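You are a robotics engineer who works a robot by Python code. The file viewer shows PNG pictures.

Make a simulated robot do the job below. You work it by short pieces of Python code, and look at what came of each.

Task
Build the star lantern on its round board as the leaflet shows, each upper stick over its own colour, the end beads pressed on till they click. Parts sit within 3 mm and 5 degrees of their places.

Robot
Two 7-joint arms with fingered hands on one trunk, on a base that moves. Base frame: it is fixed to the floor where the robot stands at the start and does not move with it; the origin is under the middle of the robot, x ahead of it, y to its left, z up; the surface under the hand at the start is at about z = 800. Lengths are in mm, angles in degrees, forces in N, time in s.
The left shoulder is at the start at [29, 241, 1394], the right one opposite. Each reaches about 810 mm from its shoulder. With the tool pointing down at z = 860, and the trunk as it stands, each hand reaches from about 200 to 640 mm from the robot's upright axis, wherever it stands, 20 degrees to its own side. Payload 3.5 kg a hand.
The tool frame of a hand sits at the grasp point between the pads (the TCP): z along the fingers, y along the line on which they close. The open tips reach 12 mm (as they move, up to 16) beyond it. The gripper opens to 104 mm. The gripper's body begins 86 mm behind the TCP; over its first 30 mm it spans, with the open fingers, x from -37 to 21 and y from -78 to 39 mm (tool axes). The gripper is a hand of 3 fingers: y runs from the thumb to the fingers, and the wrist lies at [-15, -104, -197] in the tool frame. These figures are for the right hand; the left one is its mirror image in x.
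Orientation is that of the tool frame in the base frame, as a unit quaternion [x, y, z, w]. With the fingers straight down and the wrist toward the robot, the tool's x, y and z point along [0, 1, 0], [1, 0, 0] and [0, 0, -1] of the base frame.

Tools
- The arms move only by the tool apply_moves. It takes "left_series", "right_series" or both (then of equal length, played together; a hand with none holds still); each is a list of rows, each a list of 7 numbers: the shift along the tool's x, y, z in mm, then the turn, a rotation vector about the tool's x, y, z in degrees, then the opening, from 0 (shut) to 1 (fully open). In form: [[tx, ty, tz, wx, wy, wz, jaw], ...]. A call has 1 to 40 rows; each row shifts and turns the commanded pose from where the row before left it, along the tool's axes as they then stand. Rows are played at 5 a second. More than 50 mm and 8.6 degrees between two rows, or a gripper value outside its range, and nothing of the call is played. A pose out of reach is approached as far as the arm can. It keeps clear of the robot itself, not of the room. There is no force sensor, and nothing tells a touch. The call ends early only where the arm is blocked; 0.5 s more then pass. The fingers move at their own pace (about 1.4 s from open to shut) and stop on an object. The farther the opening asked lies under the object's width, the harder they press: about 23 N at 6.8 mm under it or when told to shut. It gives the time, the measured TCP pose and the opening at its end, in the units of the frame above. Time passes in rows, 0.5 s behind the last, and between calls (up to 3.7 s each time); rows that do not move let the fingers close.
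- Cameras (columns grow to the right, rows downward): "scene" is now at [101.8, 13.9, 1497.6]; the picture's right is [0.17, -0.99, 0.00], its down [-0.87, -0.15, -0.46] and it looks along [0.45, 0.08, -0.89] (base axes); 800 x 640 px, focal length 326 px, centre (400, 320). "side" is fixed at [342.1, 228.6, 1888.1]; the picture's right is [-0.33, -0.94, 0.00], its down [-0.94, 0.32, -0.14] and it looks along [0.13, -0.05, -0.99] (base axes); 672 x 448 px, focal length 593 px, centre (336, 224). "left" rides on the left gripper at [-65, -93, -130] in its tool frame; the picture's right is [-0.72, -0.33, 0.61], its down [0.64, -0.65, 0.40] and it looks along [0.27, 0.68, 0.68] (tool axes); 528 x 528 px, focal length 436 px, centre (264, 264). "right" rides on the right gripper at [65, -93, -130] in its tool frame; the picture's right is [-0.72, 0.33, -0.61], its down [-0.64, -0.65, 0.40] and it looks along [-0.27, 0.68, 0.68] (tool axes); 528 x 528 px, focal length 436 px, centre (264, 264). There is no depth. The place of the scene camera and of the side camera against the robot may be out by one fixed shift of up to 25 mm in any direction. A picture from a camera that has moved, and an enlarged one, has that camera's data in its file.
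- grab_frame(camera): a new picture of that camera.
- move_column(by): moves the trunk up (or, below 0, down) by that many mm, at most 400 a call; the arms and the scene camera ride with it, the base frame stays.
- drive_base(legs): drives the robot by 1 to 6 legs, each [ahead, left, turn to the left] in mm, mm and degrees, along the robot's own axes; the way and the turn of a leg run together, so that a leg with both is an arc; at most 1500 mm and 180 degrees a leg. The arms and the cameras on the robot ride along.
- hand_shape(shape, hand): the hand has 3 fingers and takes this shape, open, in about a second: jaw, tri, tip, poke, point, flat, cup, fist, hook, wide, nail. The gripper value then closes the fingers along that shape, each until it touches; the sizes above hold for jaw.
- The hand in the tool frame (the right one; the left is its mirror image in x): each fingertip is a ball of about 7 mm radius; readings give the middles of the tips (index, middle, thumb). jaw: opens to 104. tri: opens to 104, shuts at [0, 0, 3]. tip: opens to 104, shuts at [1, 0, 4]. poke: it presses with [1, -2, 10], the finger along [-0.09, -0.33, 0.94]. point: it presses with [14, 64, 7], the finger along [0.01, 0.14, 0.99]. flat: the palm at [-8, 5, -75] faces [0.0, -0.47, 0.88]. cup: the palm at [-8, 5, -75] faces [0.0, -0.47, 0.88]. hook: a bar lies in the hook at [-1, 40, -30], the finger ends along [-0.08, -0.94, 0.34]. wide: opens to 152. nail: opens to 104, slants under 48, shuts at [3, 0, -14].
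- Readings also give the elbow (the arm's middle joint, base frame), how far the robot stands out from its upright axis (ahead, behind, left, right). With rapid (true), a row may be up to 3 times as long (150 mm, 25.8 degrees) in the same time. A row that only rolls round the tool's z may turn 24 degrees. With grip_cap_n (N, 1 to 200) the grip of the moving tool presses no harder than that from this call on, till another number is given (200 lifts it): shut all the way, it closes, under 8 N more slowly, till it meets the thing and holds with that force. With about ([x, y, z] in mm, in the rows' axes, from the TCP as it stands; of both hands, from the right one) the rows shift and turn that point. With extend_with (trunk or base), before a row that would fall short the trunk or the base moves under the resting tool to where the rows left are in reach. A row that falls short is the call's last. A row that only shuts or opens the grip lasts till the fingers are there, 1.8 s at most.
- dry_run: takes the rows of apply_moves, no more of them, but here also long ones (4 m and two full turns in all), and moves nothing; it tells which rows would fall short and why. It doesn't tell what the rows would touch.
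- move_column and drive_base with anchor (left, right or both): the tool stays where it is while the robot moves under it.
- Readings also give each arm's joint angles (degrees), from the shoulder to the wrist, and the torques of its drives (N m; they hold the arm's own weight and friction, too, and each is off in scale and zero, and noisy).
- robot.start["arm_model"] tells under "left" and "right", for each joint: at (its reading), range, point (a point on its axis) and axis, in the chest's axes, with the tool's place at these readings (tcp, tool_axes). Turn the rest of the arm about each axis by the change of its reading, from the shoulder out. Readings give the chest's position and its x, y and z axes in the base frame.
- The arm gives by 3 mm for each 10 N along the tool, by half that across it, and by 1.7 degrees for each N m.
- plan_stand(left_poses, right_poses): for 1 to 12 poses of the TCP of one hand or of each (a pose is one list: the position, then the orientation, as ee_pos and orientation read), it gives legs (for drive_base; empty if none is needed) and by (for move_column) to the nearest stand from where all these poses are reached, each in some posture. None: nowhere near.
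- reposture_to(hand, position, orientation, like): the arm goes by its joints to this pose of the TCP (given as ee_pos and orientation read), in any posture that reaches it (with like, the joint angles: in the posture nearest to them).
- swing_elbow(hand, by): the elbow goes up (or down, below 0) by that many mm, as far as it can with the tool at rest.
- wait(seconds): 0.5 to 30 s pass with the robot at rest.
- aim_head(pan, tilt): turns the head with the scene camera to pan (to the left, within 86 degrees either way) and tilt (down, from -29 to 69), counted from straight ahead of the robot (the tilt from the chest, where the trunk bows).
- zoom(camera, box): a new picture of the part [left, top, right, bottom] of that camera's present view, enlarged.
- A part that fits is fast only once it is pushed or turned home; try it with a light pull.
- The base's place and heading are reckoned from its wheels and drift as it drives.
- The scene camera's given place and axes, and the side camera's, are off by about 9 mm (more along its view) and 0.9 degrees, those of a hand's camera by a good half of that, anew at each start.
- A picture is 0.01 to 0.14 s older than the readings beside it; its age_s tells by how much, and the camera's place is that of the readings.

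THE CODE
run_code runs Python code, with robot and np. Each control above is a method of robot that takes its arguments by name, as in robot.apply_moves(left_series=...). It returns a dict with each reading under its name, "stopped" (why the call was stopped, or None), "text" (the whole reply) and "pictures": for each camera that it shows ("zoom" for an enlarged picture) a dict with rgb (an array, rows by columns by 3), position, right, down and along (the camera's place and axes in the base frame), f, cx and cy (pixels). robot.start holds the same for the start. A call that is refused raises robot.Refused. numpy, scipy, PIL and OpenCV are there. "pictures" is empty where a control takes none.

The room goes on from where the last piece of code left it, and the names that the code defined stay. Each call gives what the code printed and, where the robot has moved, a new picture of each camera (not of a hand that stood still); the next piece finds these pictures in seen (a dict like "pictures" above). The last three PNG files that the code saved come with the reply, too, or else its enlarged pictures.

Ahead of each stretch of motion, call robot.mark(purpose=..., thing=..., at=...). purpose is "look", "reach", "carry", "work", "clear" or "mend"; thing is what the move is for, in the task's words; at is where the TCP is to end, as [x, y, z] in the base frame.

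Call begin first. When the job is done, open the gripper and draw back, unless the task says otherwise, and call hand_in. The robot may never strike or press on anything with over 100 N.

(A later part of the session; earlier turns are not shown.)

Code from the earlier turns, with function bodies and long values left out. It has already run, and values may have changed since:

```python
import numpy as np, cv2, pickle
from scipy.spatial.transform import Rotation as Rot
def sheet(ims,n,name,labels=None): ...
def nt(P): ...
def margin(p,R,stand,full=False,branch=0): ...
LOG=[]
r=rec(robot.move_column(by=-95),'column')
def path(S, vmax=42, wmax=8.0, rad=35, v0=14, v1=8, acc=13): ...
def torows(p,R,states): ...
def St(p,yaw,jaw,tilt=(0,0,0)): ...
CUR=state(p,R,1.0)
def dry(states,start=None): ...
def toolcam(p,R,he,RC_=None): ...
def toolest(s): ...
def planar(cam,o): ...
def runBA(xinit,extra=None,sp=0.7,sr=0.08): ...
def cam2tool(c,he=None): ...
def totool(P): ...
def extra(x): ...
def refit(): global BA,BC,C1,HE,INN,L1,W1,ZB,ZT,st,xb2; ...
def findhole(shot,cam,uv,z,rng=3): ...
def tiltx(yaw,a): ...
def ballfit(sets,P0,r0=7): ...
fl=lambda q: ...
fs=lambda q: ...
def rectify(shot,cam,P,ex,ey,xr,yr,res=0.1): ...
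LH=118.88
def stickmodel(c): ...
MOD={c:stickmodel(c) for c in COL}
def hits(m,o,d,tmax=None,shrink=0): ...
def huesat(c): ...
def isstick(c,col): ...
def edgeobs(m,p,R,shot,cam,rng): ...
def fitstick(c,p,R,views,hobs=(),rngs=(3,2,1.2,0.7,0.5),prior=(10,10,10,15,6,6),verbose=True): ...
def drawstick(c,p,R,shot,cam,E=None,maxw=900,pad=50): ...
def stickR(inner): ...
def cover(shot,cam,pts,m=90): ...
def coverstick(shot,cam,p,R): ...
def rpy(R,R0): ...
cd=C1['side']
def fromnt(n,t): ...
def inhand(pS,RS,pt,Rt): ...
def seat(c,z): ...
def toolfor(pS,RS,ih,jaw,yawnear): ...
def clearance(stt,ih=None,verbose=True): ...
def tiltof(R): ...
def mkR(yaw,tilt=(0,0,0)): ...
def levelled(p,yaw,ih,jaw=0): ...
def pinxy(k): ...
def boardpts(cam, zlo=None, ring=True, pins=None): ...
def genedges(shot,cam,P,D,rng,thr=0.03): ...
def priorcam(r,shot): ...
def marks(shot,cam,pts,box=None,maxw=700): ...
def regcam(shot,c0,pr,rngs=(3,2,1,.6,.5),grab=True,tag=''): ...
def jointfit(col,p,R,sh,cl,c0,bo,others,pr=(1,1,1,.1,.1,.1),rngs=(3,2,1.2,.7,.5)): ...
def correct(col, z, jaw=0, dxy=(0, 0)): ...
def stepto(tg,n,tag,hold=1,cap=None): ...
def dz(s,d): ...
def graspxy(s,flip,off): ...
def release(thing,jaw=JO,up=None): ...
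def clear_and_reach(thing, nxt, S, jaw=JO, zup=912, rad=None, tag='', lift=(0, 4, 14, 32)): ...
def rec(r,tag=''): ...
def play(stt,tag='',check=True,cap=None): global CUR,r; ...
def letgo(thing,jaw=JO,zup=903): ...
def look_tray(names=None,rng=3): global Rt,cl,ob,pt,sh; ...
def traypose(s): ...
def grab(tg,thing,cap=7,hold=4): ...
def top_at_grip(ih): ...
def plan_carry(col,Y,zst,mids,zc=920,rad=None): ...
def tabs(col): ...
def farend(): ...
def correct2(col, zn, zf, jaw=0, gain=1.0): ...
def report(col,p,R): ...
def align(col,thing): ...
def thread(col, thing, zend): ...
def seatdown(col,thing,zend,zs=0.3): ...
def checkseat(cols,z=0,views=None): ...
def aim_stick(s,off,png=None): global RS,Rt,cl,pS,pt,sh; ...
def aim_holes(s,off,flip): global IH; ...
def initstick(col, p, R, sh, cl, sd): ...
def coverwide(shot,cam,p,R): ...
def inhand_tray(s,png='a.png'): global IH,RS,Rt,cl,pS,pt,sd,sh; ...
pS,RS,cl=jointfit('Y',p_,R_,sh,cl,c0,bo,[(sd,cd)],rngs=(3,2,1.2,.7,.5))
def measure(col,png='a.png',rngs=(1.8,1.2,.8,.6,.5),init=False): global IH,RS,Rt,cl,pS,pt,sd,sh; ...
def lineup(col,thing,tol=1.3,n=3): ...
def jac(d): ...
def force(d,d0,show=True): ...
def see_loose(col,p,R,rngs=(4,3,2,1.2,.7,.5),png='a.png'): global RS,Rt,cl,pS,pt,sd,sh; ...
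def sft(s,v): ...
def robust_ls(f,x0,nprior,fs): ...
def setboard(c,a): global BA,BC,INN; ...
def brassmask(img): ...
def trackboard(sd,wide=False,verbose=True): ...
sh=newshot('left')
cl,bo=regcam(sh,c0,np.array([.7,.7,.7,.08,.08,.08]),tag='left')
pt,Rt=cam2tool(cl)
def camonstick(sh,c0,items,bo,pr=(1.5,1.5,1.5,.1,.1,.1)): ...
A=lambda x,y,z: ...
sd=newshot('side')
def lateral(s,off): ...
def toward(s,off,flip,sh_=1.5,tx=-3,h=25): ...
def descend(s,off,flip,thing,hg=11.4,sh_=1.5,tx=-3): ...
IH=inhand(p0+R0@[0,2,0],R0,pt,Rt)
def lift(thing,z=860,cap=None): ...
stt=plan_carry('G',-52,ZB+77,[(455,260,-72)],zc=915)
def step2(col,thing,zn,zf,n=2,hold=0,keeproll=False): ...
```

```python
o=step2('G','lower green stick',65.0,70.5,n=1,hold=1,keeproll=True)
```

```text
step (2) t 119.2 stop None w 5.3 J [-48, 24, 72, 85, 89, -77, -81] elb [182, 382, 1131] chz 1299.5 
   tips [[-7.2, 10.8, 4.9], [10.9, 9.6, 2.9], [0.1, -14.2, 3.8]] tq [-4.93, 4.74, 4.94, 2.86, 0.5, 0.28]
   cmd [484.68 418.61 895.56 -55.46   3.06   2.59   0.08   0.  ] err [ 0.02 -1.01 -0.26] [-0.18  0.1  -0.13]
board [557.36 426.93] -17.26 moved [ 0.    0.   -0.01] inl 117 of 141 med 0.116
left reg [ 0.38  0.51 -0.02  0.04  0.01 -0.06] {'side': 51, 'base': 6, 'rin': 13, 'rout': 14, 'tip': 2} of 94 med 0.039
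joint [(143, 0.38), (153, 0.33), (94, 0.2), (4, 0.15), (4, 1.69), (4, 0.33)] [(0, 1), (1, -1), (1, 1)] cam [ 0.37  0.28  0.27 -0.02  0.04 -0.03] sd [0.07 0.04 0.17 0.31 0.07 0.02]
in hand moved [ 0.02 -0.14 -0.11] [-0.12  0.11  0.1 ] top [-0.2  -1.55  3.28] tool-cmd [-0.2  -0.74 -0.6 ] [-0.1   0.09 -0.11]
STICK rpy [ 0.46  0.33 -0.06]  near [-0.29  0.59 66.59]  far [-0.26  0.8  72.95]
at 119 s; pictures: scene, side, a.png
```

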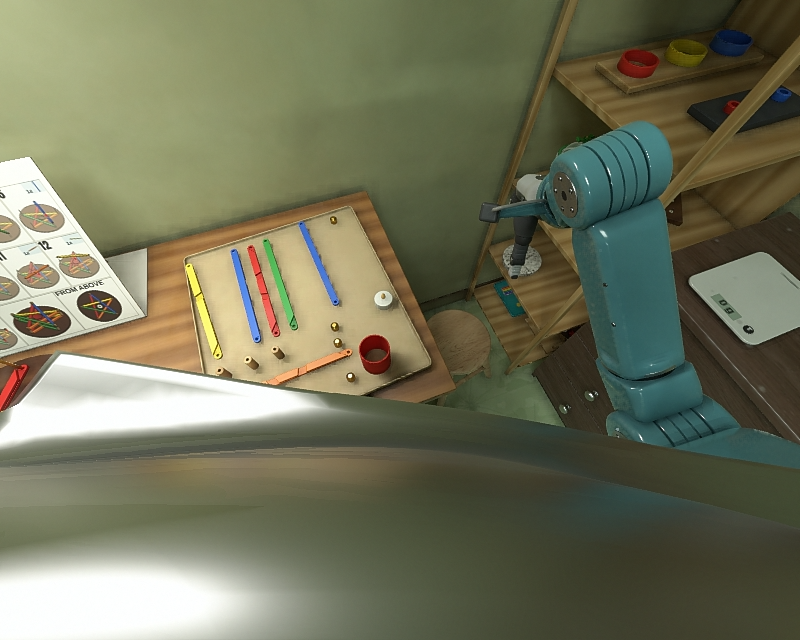

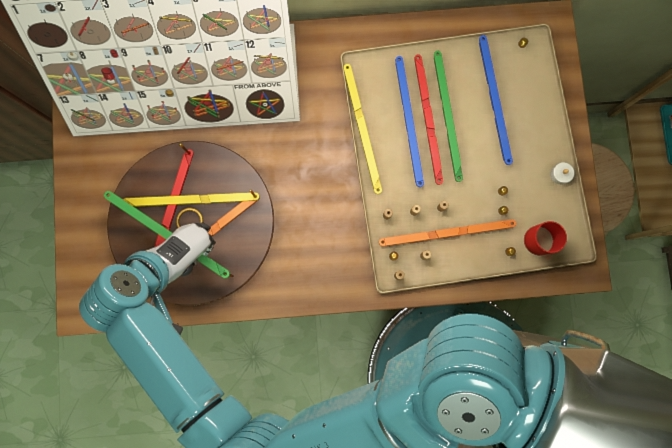

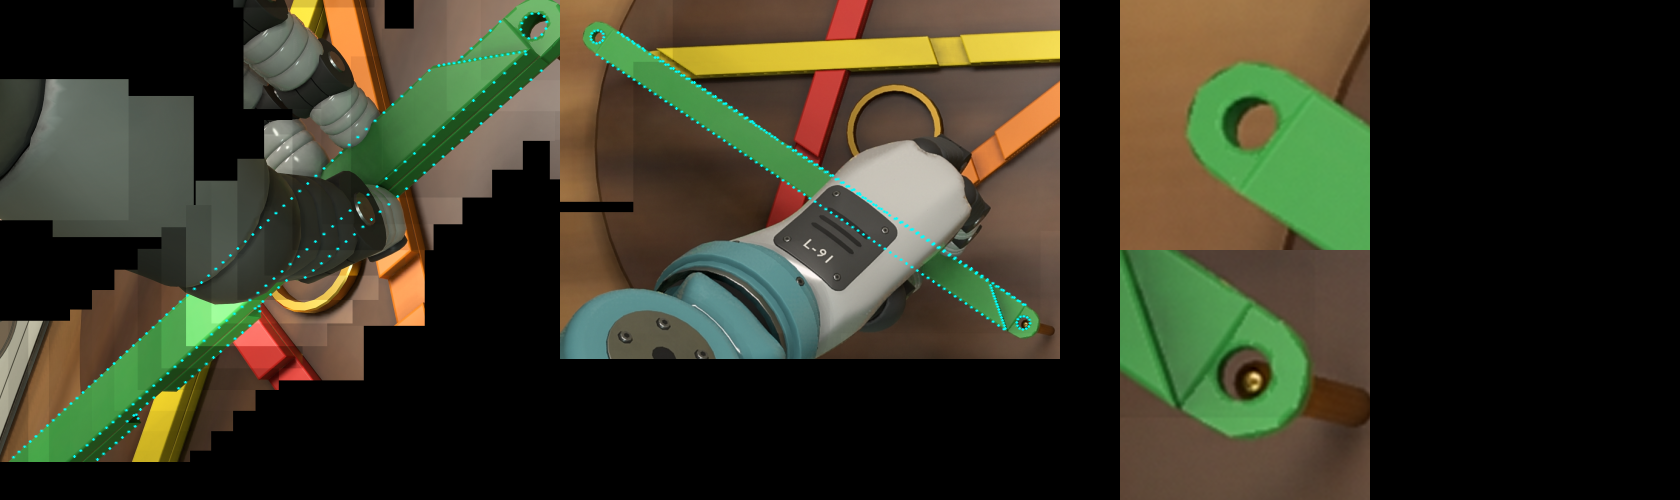

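```python
def step3(col,thing,zn,zf,g=0.6,n=2,hold=0):
    tg=correct2(col,zn,zf); tg[4]=CUR[4]
    tg[:2]=CUR[:2]+(tg[:2]-CUR[:2])*g; tg[3]=CUR[3]+(tg[3]-CUR[3])*g
    robot.mark(purpose="carry",thing=thing,at=list(tg[:3])); stepto(tg,n,'step',hold=hold); return measure(col)
o=step3('G','lower green stick',61.5,68.2)
```

```text
step (2) t 120.1 stop None w 5.3 J [-48, 24, 72, 84, 89, -77, -82] elb [182, 380, 1127] chz 1299.5 
   tips [[-6.3, 10.8, 5.1], [10.9, 9.6, 2.9], [-0.4, -13.4, 4.4]] tq [-4.96, 5.24, 5.05, 2.44, 0.54, 0.3]
   cmd [484.35 418.77 890.53 -55.43   3.06   2.66   0.08   0.  ] err [-1.35 -2.37 -0.53] [-0.18  0.04 -0.1 ]
board [557.35 426.93] -17.25 moved [-0.01  0.    0.01] inl 116 of 146 med 0.114
left reg [-0.28  1.2  -0.94 -0.06  0.06 -0.07] {'side': 48, 'base': 5, 'rin': 11, 'rout': 11, 'tip': 5} of 92 med 0.051
joint [(138, 0.27), (161, 0.37), (92, 0.23), (4, 1.65)] [(1, -1)] cam [-0.02  1.09 -0.65 -0.09  0.03 -0.02] sd [0.12 0.05 0.17 0.33 0.07 0.02]
in hand moved [ 0.1  -0.22 -0.06] [ 0.1  -0.32  0.09] top [-0.2  -1.71  2.84] tool-cmd [-0.31 -0.68 -1.  ] [-0.07  0.03 -0.1 ]
STICK rpy [0.53 0.02 0.04]  near [-0.18  0.12 61.9 ]  far [-0.18 -0.11 66.97]
at 120 s; pictures: scene, left, side, a.png
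```

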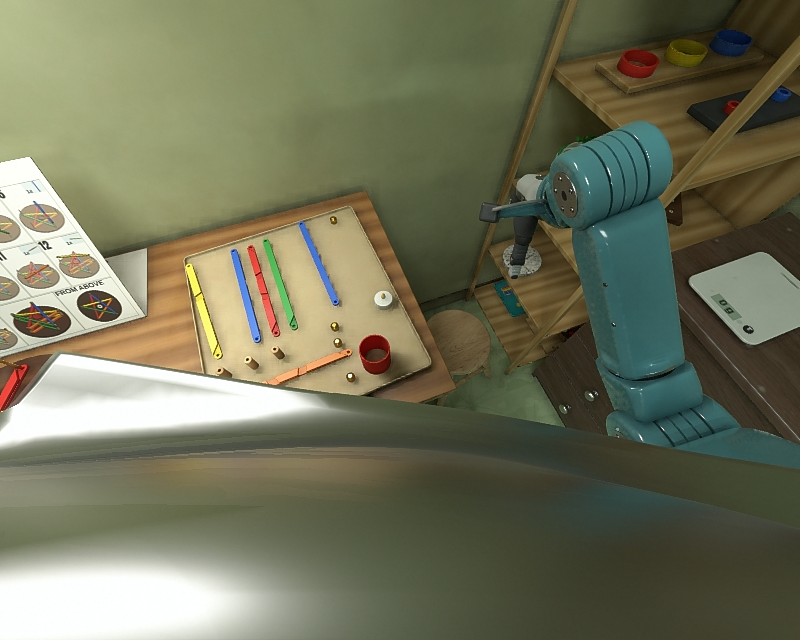

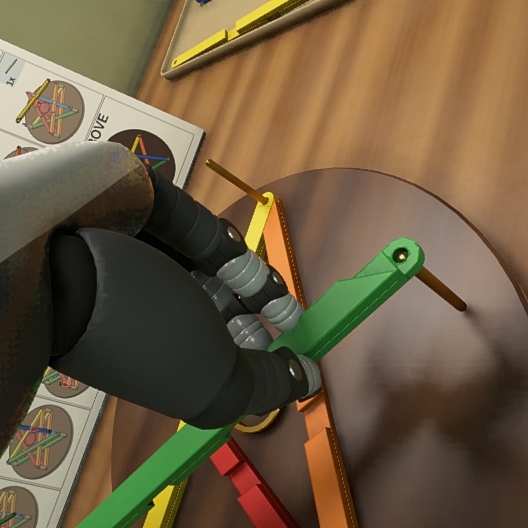

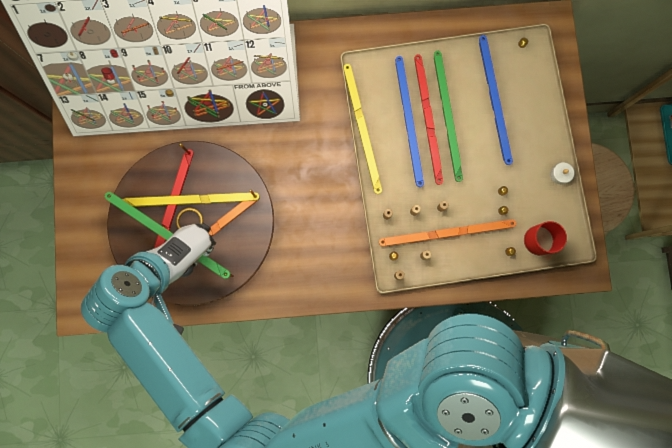

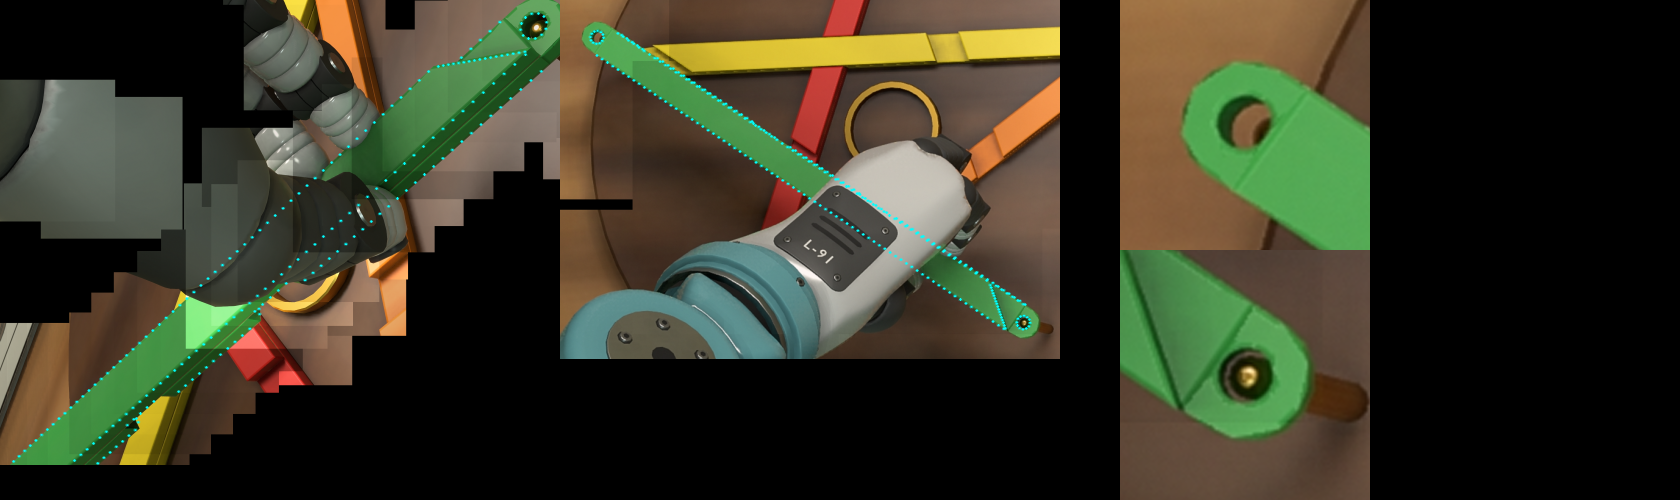

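```python
def down(col,thing,ds,dxy=(0,0)):
    t=sft(CUR,[*dxy,-ds[-1]]); robot.mark(purpose="carry",thing=thing,at=list(t[:3]))
    play([CUR+(t-CUR)*d/ds[-1] for d in ds],'down',check=False); return measure(col)
o=down('G','lower green stick',(3,7,13))
```

```text
down (3) t 121.1 stop None w 5.2 J [-47, 24, 70, 82, 88, -76, -83] elb [186, 374, 1122] chz 1299.5 
   tips [[-6.3, 10.8, 5.1], [10.9, 9.6, 2.9], [-0.4, -13.4, 4.4]] tq [-4.84, 4.67, 4.8, 2.61, 0.59, 0.24]
   cmd [484.35 418.77 877.53 -55.43   3.06   2.66   0.08   0.  ] err [-1.25 -1.47 -0.03] [-0.18  0.04 -0.1 ]
board [557.31 426.9 ] -17.21 moved [-0.04 -0.03  0.04] inl 120 of 154 med 0.118
left reg [-0.02  0.24 -1.19  0.07 -0.04 -0.02] {'side': 44, 'base': 6, 'rin': 6, 'rout': 6, 'tip': 7} of 80 med 0.046
joint [(136, 0.34), (159, 0.34), (80, 0.24)] [] cam [ 0.24  0.15 -0.45  0.03 -0.03 -0.01] sd [0.16 0.05 0.18 0.33 0.08 0.02]
in hand moved [ 0.32  0.15 -0.78] [-0.6   1.15  0.18] top [-0.14 -1.18  3.32] tool-cmd [-0.72 -1.05 -1.13] [-0.17  0.05 -0.07]
STICK rpy [0.03 1.17 0.14]  near [-0.02  0.65 47.18]  far [ 0.14  0.06 57.04]
at 121 s; pictures: scene, left, side, a.png
```

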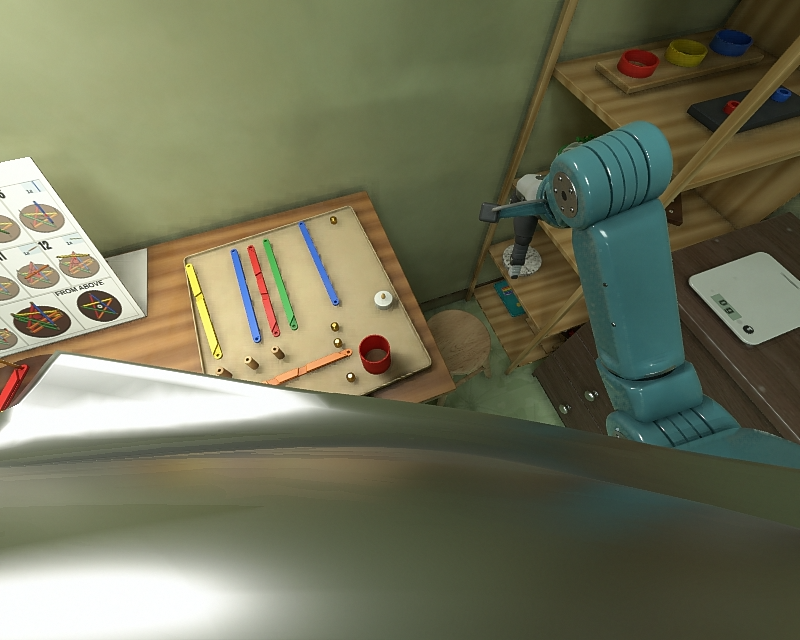

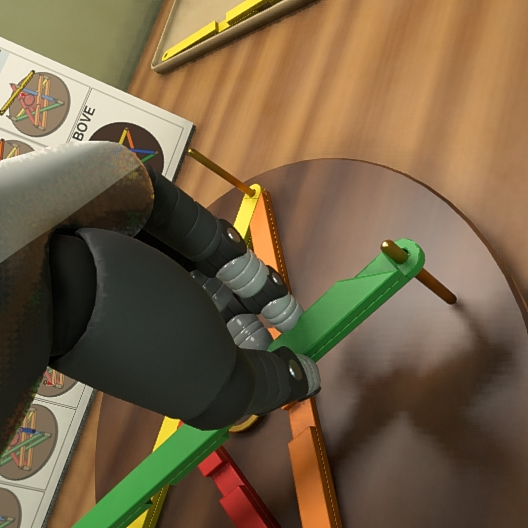

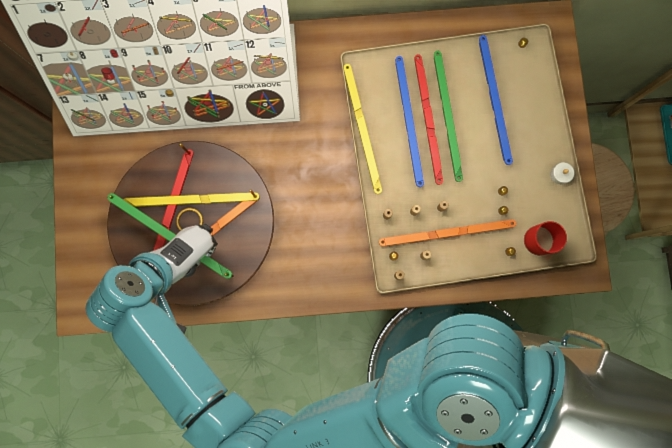

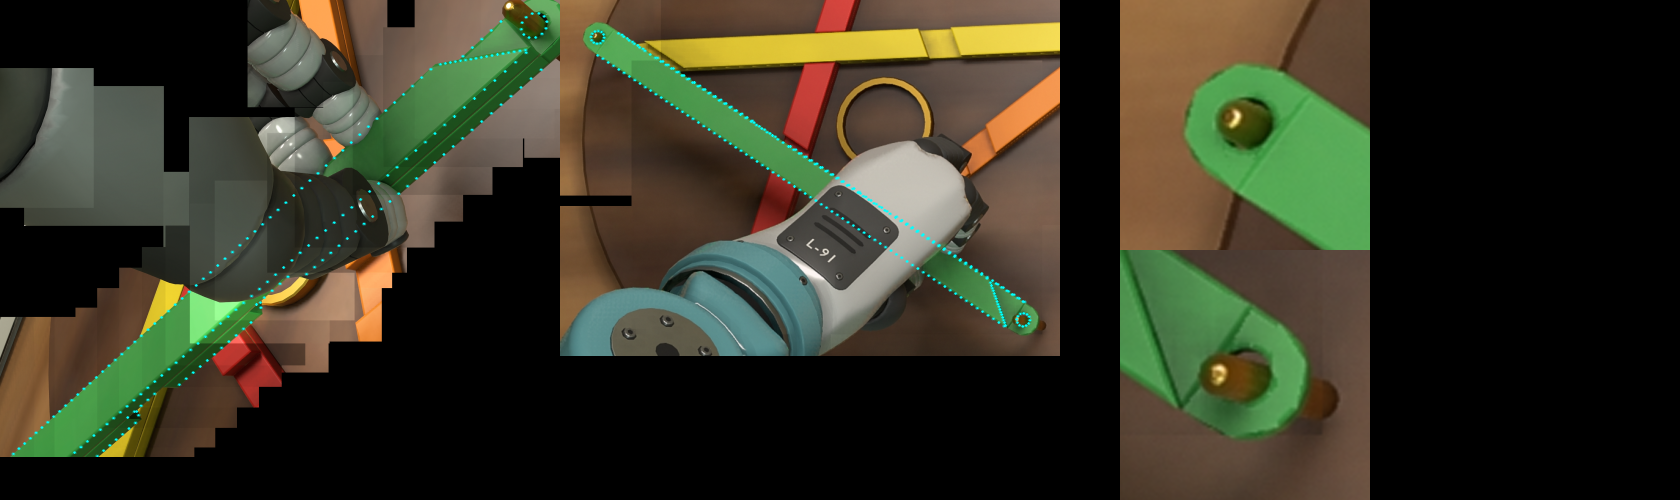

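```python
p0,R0=seat('G',ZB)
o=down('G','lower green stick',(5,12,20,28,34),(-0.5*R0[:,1])[:2])
```

```text
down (5) t 122.3 stop None w 5.9 J [-44, 24, 68, 77, 87, -74, -88] elb [195, 372, 1112] chz 1298.4 
   tips [[-6.3, 10.8, 5.1], [10.9, 9.6, 2.9], [-0.6, -12.7, 3.6]] tq [-5.0, 3.77, 2.44, 0.62, -0.62, -0.01]
   cmd [484.05 419.17 843.53 -55.43   3.06   2.66   0.08   0.  ] err [-0.75 -0.57  4.07] [-0.36  0.22  0.04]
board [557.35 426.91] -17.25 moved [ 0.04  0.01 -0.04] inl 149 of 176 med 0.118
left reg [ 0.13  0.17 -0.75 -0.04  0.03 -0.  ] {'tip': 12, 'side': 45, 'base': 6} of 71 med 0.037
joint [(124, 0.54), (163, 0.27), (71, 0.18)] [] cam [ 0.33  0.27 -0.63 -0.01 -0.02 -0.01] sd [0.17 0.05 0.21 0.36 0.09 0.02]
in hand moved [ 0.56  0.07 -5.53] [ 0.9   3.36 -0.03] top [-0.   -1.06  1.55] tool-cmd [-0.56 -0.72  4.01] [-0.31  0.25 -0.01]
STICK rpy [1.07 4.72 0.08]  near [-0.97  0.38 16.72]  far [ 0.25 -0.23 41.27]
at 122 s; pictures: scene, left, side, a.png
```

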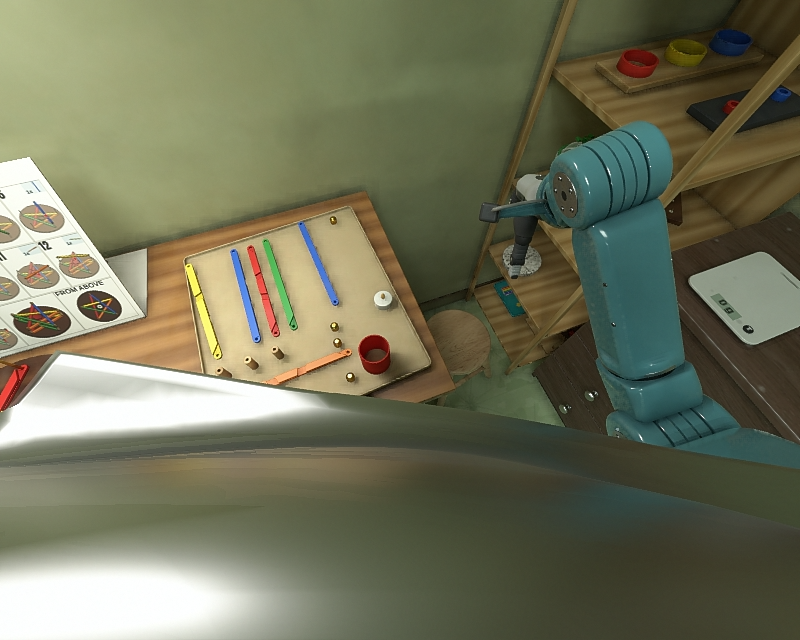

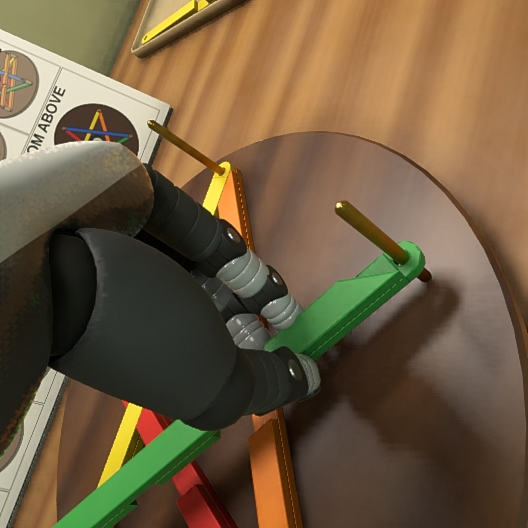

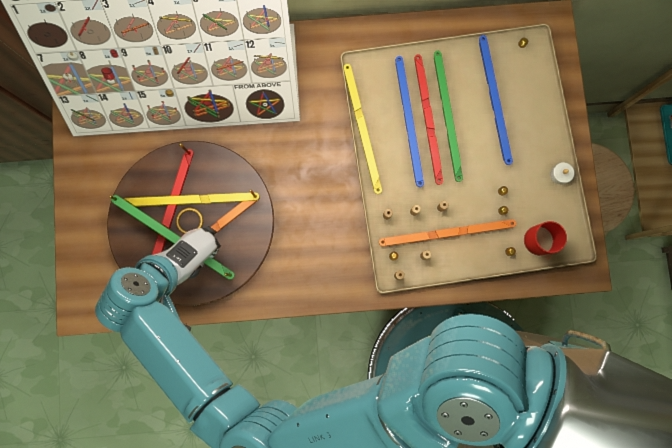

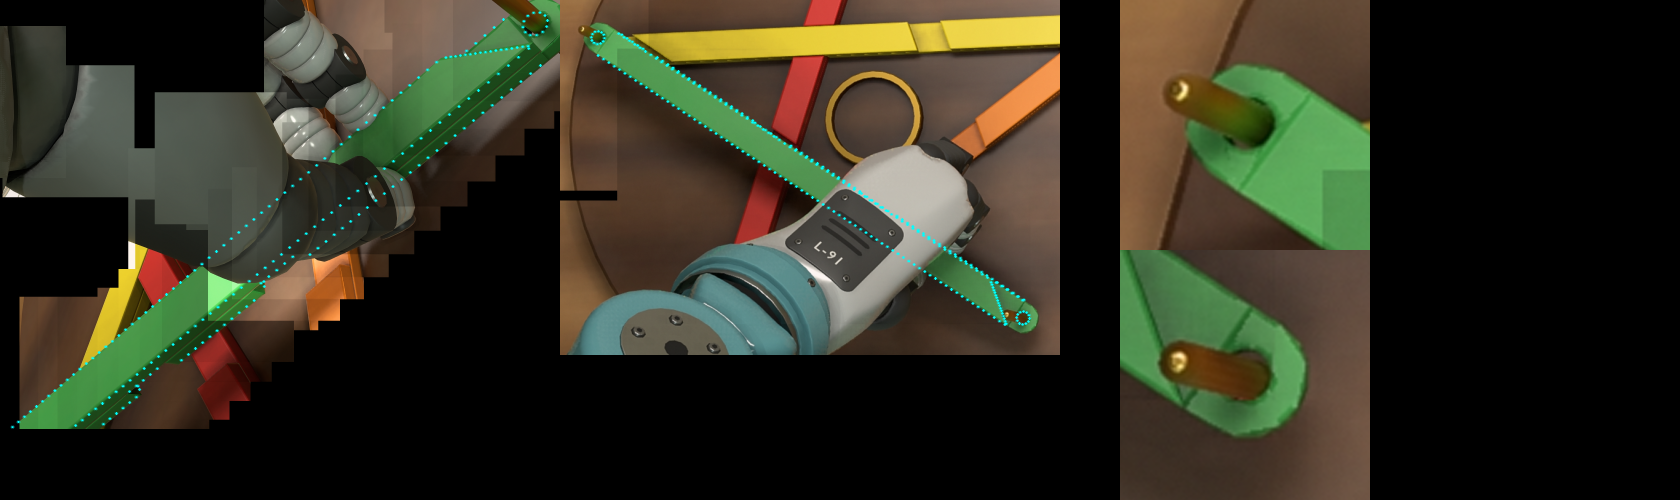

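```python
p0,R0=seat('G',ZB); ex,ey=R0[:,0],R0[:,1]; Yw=-53.3
ztop=lambda x:(pS+RS@[x,0,10])[2]
B=lambda x,y,z,j=0:St([*(p0+ex*x+ey*y)[:2],z],Yw,j)
a=dz(CUR,5); a2=a.copy(); a2[7]=0.2
tgt=B(-93,-1,ztop(-93)+16)
stt=[dz(CUR,3),a,a2]+list(path([a2,B(62,1,ztop(62)+22,0.2),B(-40,0,ztop(-93)+26,0),B(-93,-1,ztop(-93)+26),tgt],rad=[12,30,8],v0=8,v1=6))
clearance(stt); print(len(stt),dry(stt+[dz(tgt,-20)]))
```

```text
clear {'L': 13}
11 left hand would fall short: row 9, 10, 12 (row 9: the arm is stretched; short by 26.0 mm and 0.0 degrees; no clear posture reaches the last pose from here; it does with the base 0.0 mm ahead and 100.0 to the left; it does with the tool turned by [30.0, -4.0, 0.0] degrees about the base axes; with extend_with the robot looks for a place from which the rows are in reach)
at 122 s; pictures: scene, side
```

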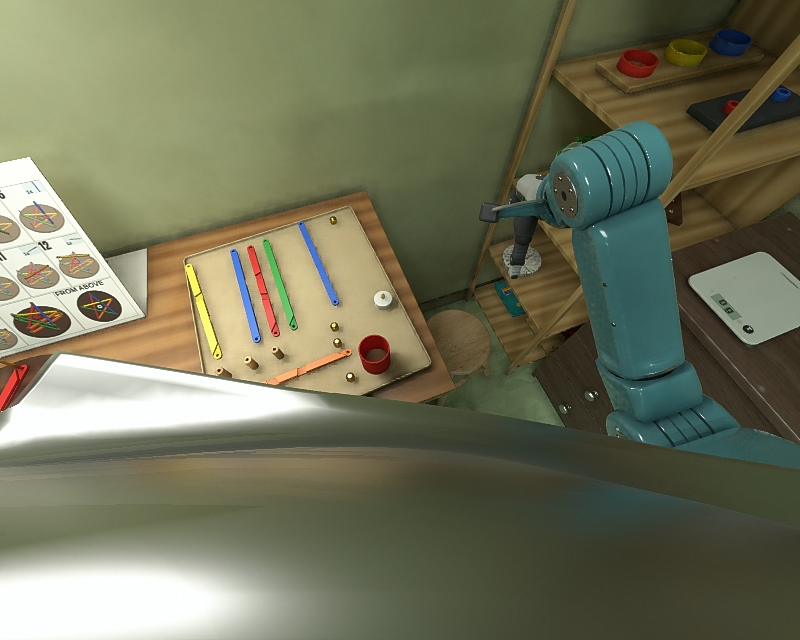

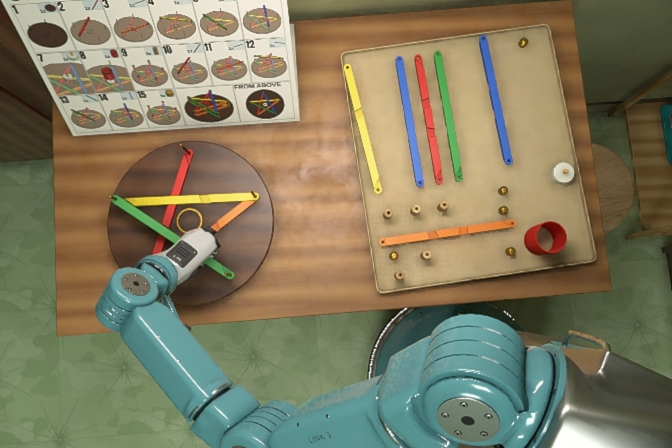

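```python
stand=(26,-9,-44.6,1299.5)
for yw in (-53,-45,-38,-30,-22):
    print(yw,[round(float(margin(B(-93,0,ZB+25)[:3],mkR(yw,(0,t,0)),stand)),1) for t in (0,5,8,12)])
```

```text
-53 [-63.3, -48.0, -39.3, -28.1]
-45 [-50.8, -35.1, -26.1, -14.6]
-38 [-39.5, -23.7, -14.6, 14.2]
-30 [-26.3, -10.7, 15.8, 26.4]
-22 [-13.1, 19.7, 27.1, 34.5]
at 122 s; pictures: none, as the robot has not moved
```

```python
B=lambda x,y,z,j=0,yw=-33,t=8.5:St([*(p0+ex*x+ey*y)[:2],z],yw,j,(0,t,0))
tgt=B(-95,-2.5,ztop(-95)+16)
stt=[dz(CUR,3),a,a2]+list(path([a2,B(62,1,ztop(62)+22,0.2,-54,3),B(-40,-1,ztop(-93)+26,0,-38,7),B(-95,-2.5,ztop(-95)+26),tgt],rad=[12,30,8],v0=8,v1=6))
clearance(stt); print(len(stt),dry(stt+[dz(tgt,-20)]))
robot.mark(purpose="mend",thing="lower green stick",at=list(tgt[:3]))
play(stt,'to high end'); o=see_loose('G',pS,RS,rngs=(3,2,1.2,.7,.5)); print((pt+np.array(r['left_fingertips'])@Rt.T-pS)@RS)
```

```text
clear {'L': 11}
11 every row is in reach

to high end (11) t 125.8 stop None w 0.0 J [-32, 47, 72, 39, 86, -64, -87] elb [317, 372, 1143] chz 1297.9 
   tips [[-5.8, 4.5, 4.6], [11.2, 1.4, 3.3], [0.3, -6.4, 3.2]] tq [-3.03, 8.82, 3.19, 2.81, 0.52, 0.5]
   cmd [608.87 516.69 875.14 -33.     0.     8.5    0.     0.  ] err [ 0.03  2.01 -0.94] [ 0.07  0.02 -0.03]
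board [557.38 426.91] -17.26 moved [ 0.03  0.   -0.01] inl 181 of 205 med 0.117
left reg [ 0.46  0.46 -1.06 -0.01 -0.02  0.  ] {'rin': 15, 'tip': 5, 'side': 26, 'rout': 14} of 68 med 0.056
joint [(77, 0.44), (204, 0.17), (68, 0.27)] [] cam [ 0.56  0.47 -0.82 -0.   -0.01 -0.02] sd [0.26 0.05 0.28 0.34 0.22 0.03]
tool-cmd [-0.43  2.04 -0.94] top [-2.56  4.26 14.91]
STICK rpy [ 2.19  4.38 -0.02]  near [ 0.69 -0.18 40.82]  far [-0.39  0.29 17.67]
[[ -94.43    2.26   19.94]
 [-109.2    -6.28   22.96]
 [ -96.3    -9.88   22.58]]
at 126 s; pictures: scene, left, side, a.png
```

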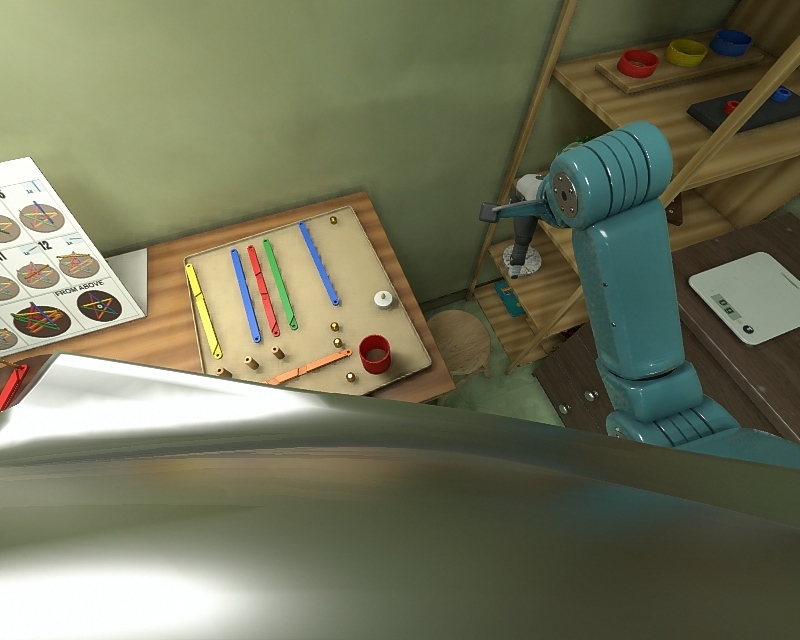

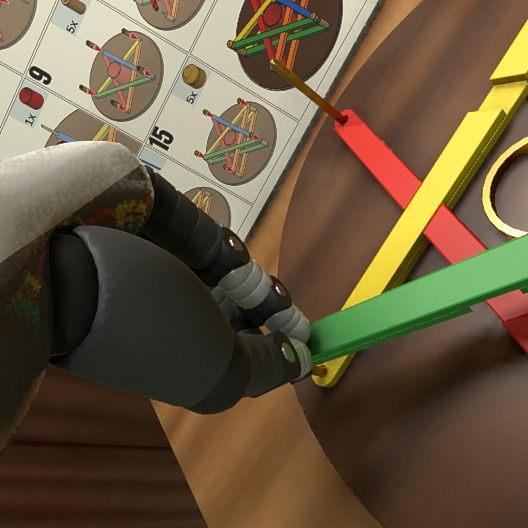

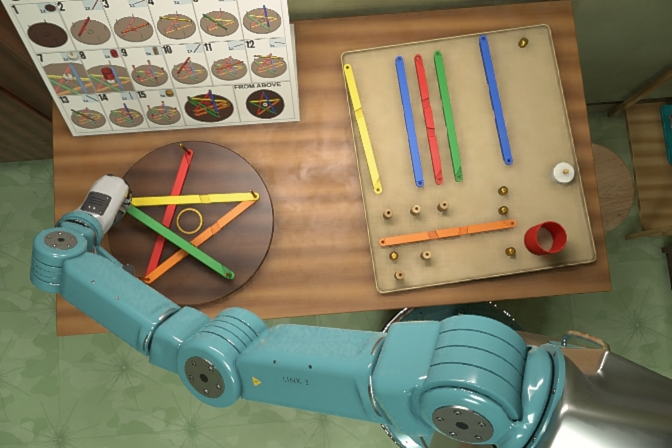

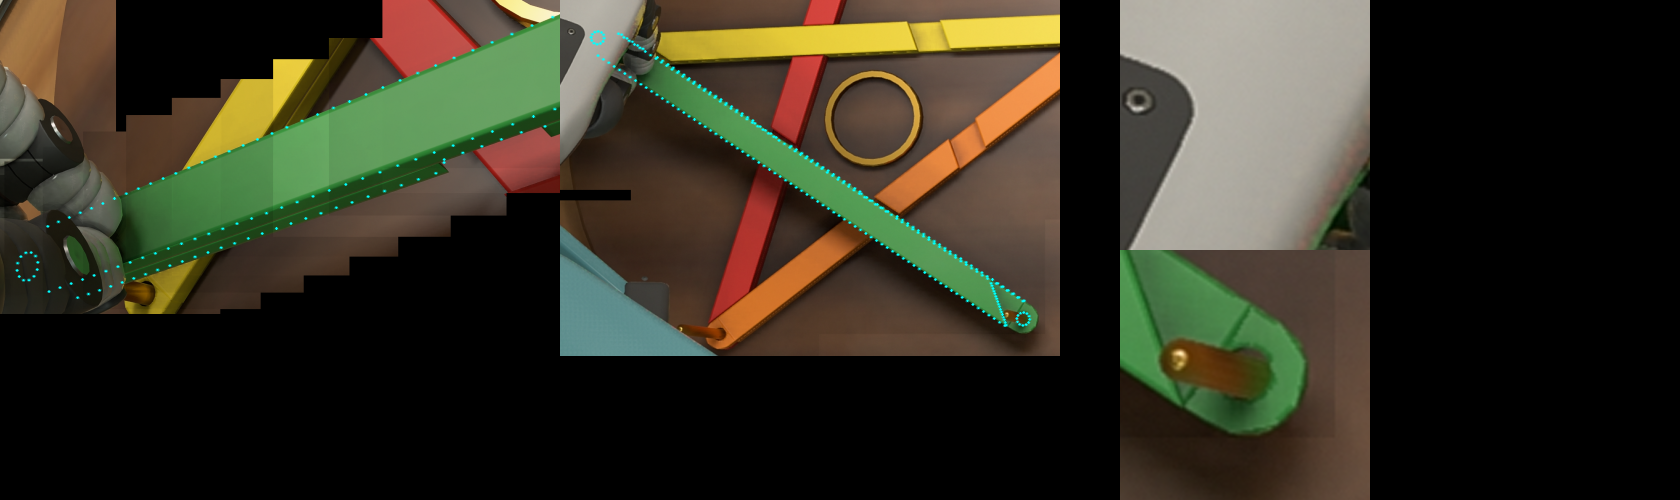

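```python
a=sft(CUR,ex*2.5-ey*0.3+[0,0,-2]); k0=len(LOG)-1
robot.mark(purpose="mend",thing="lower green stick",at=list(dz(a,-15)[:3]))
play([a]+[dz(a,-d) for d in (4,8,12,15,15)],'press top',check=False,cap=200); force(LOG[-1],LOG[k0])
p_,R_=seat('G',ZB+4); o=see_loose('G',p_,R_,rngs=(4,3,2,1.2,.7,.5))
```

```text
press top (6) t 127.3 stop None w 0.0 J [-30, 47, 71, 36, 85, -63, -90] elb [323, 372, 1136] chz 1297.9 
   tips [[-8.2, 3.8, 4.7], [10.7, -0.6, 1.5], [0.0, -2.1, 0.7]] tq [-3.59, 8.95, 3.33, 3.3, 0.54, 0.07]
   cmd [606.68 515.44 858.14 -33.     0.     8.5    0.     0.  ] err [-0.38 -0.44 -1.64] [ 0.17  0.08 -0.02]
force on hand [ 2.58  0.89 -3.29] sd [0.92 0.51 1.35] res [-0.04 -0.1  -0.11  0.38 -0.05 -0.01 -0.01]
board [557.36 426.92] -17.25 moved [-0.01  0.01  0.01] inl 165 of 188 med 0.108
left reg [-0.01 -0.23 -0.3  -0.01 -0.01 -0.04] {'rin': 18, 'tip': 9, 'side': 25, 'rout': 22} of 77 med 0.035
joint [(46, 0.69), (155, 0.18), (77, 0.17)] [] cam [-0.02 -0.23 -0.3  -0.01 -0.01 -0.03] sd [0.34 0.05 0.34 0.38 0.26 0.03]
tool-cmd [-0.17 -0.27 -1.4 ] top [-4.36  2.71 23.39]
STICK rpy [2.18 0.36 0.38]  near [ 0.72  0.09 13.26]  far [0.68 1.87 6.79]
at 127 s; pictures: scene, left, side, a.png
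```

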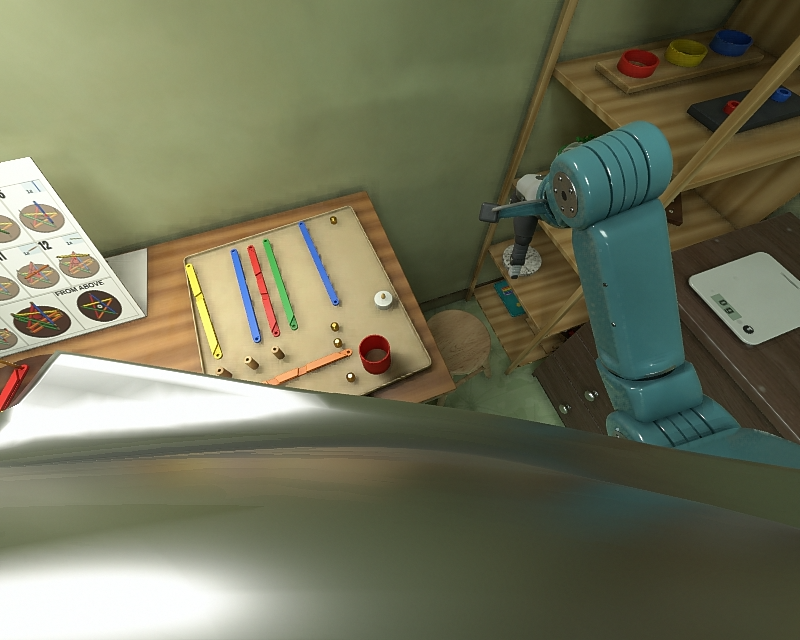

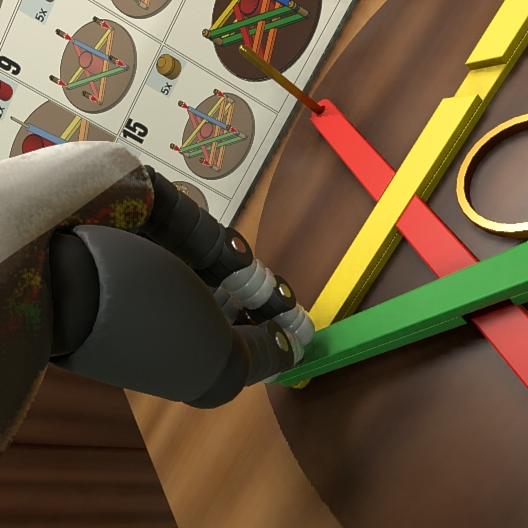

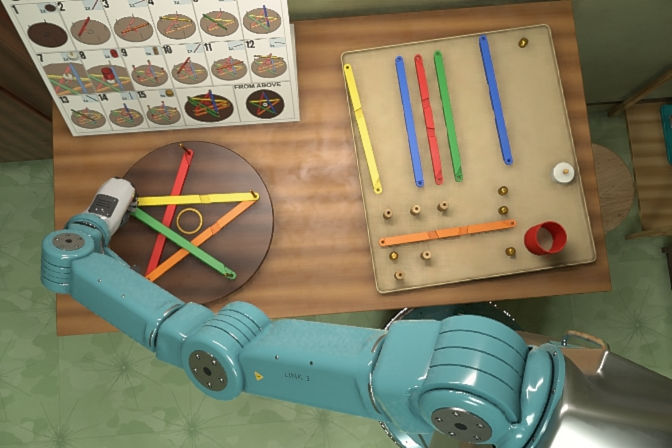

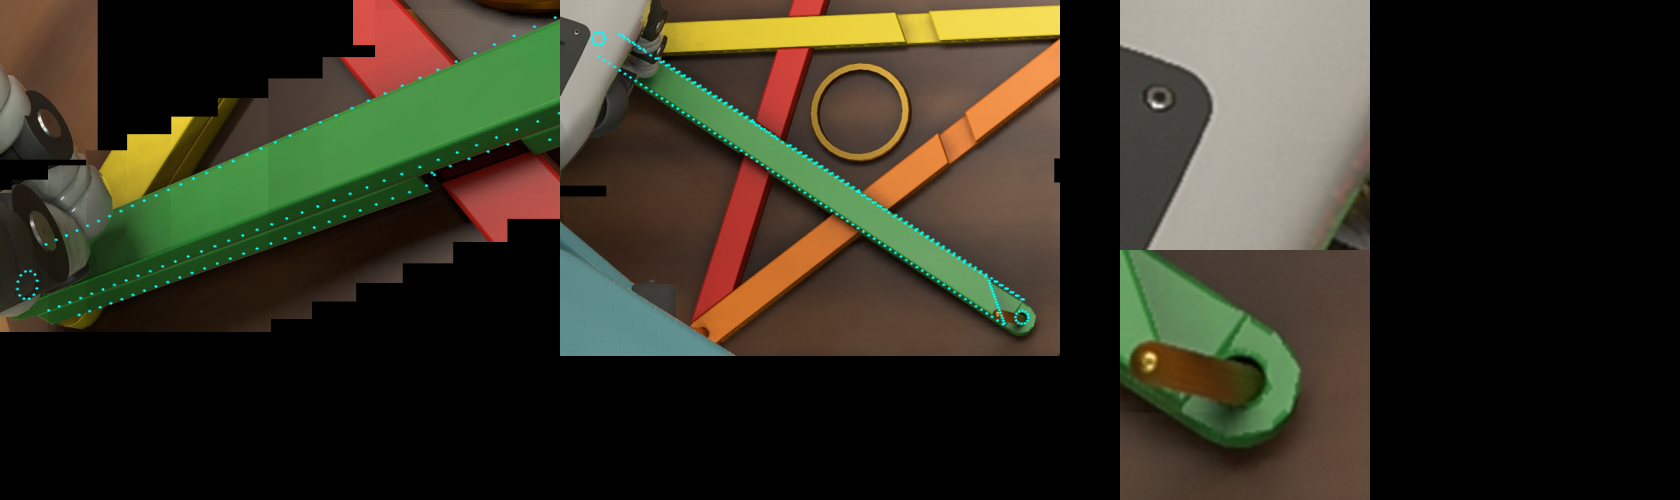

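```python
def onpins(col,z,init,views,rngs=(3,2,1.2,.7,.5)):
    # fit with both holes kept on the pins; init = (z at +x end, z at -x end) of the stick's underside
    m=MOD[col]; p0,R0=seat(col,ZB+z)
    def pose_(x):
        R=R0@Rot.from_euler('zyx',[(x[2]-x[1])/(2*LH),-(x[4]-x[3])/(2*LH),np.radians(x[5])]).as_matrix()
        return p0+R0@[x[0],(x[1]+x[2])/2,(x[3]+x[4])/2+5]-R@[0,0,5],R
    x=np.array([0,0,0,init[1],init[0],0.])
    for rng in rngs:
        p,R=pose_(x); E=[edgeobs(m,p,R,s,c,rng) for s,c in views]
        def f(y):
            p,R=pose_(y); return np.concatenate([((c.proj(p+m['P'][idx]@R.T)-uv)*nv).sum(1)/sg/2 for (s,c),(idx,uv,nv,sg) in zip(views,E)]+[y/[.25,.25,.25,30,30,3]])
        s=robust_ls(f,x,6,max(.7,rng*1.4)); x=s.x
    print(col,'dx %.2f  -end y %.2f z %.2f   +end y %.2f z %.2f roll %.1f'%(x[0],x[1],x[3],x[2],x[4],x[5]),[len(e[0]) for e in E],np.median(np.abs(s.fun)).round(2),round(s.cost,1))
    return pose_(x)
for ini in ((0,8),(5,5),(3,10)): p1,R1=onpins('G',0,ini,[(sh,cl),(sd,cd)])
X=p0+ex*-28+[0,0,10]; u=cl.proj(X-7*ey); sh.tile(robot,*u); X2=p0+ex*28+[0,0,10]
sheet([sh.crop(u,260,1.5),sd.crop(cd.proj(X),60,6.5),sd.crop(cd.proj(X2),60,6.5),sd.crop(cd.proj(p0+ex*112+[0,0,5]),60,6.5)],2,'b.png'); print(R0.T@(cl.pos-X),R0.T@(cd.pos-X))
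```

```text
G dx 0.19  -end y 0.20 z 8.89   +end y 1.41 z 4.71 roll 2.4 [52, 154] 0.24 39.0
G dx 0.19  -end y 0.20 z 8.83   +end y 1.41 z 4.73 roll 2.4 [53, 154] 0.25 38.1
G dx 0.19  -end y 0.20 z 8.93   +end y 1.40 z 4.68 roll 2.4 [51, 154] 0.25 38.9
[ 42.34 -61.23 148.62] [ 324.04   61.87 1046.86]
at 127 s; pictures: b.png
```

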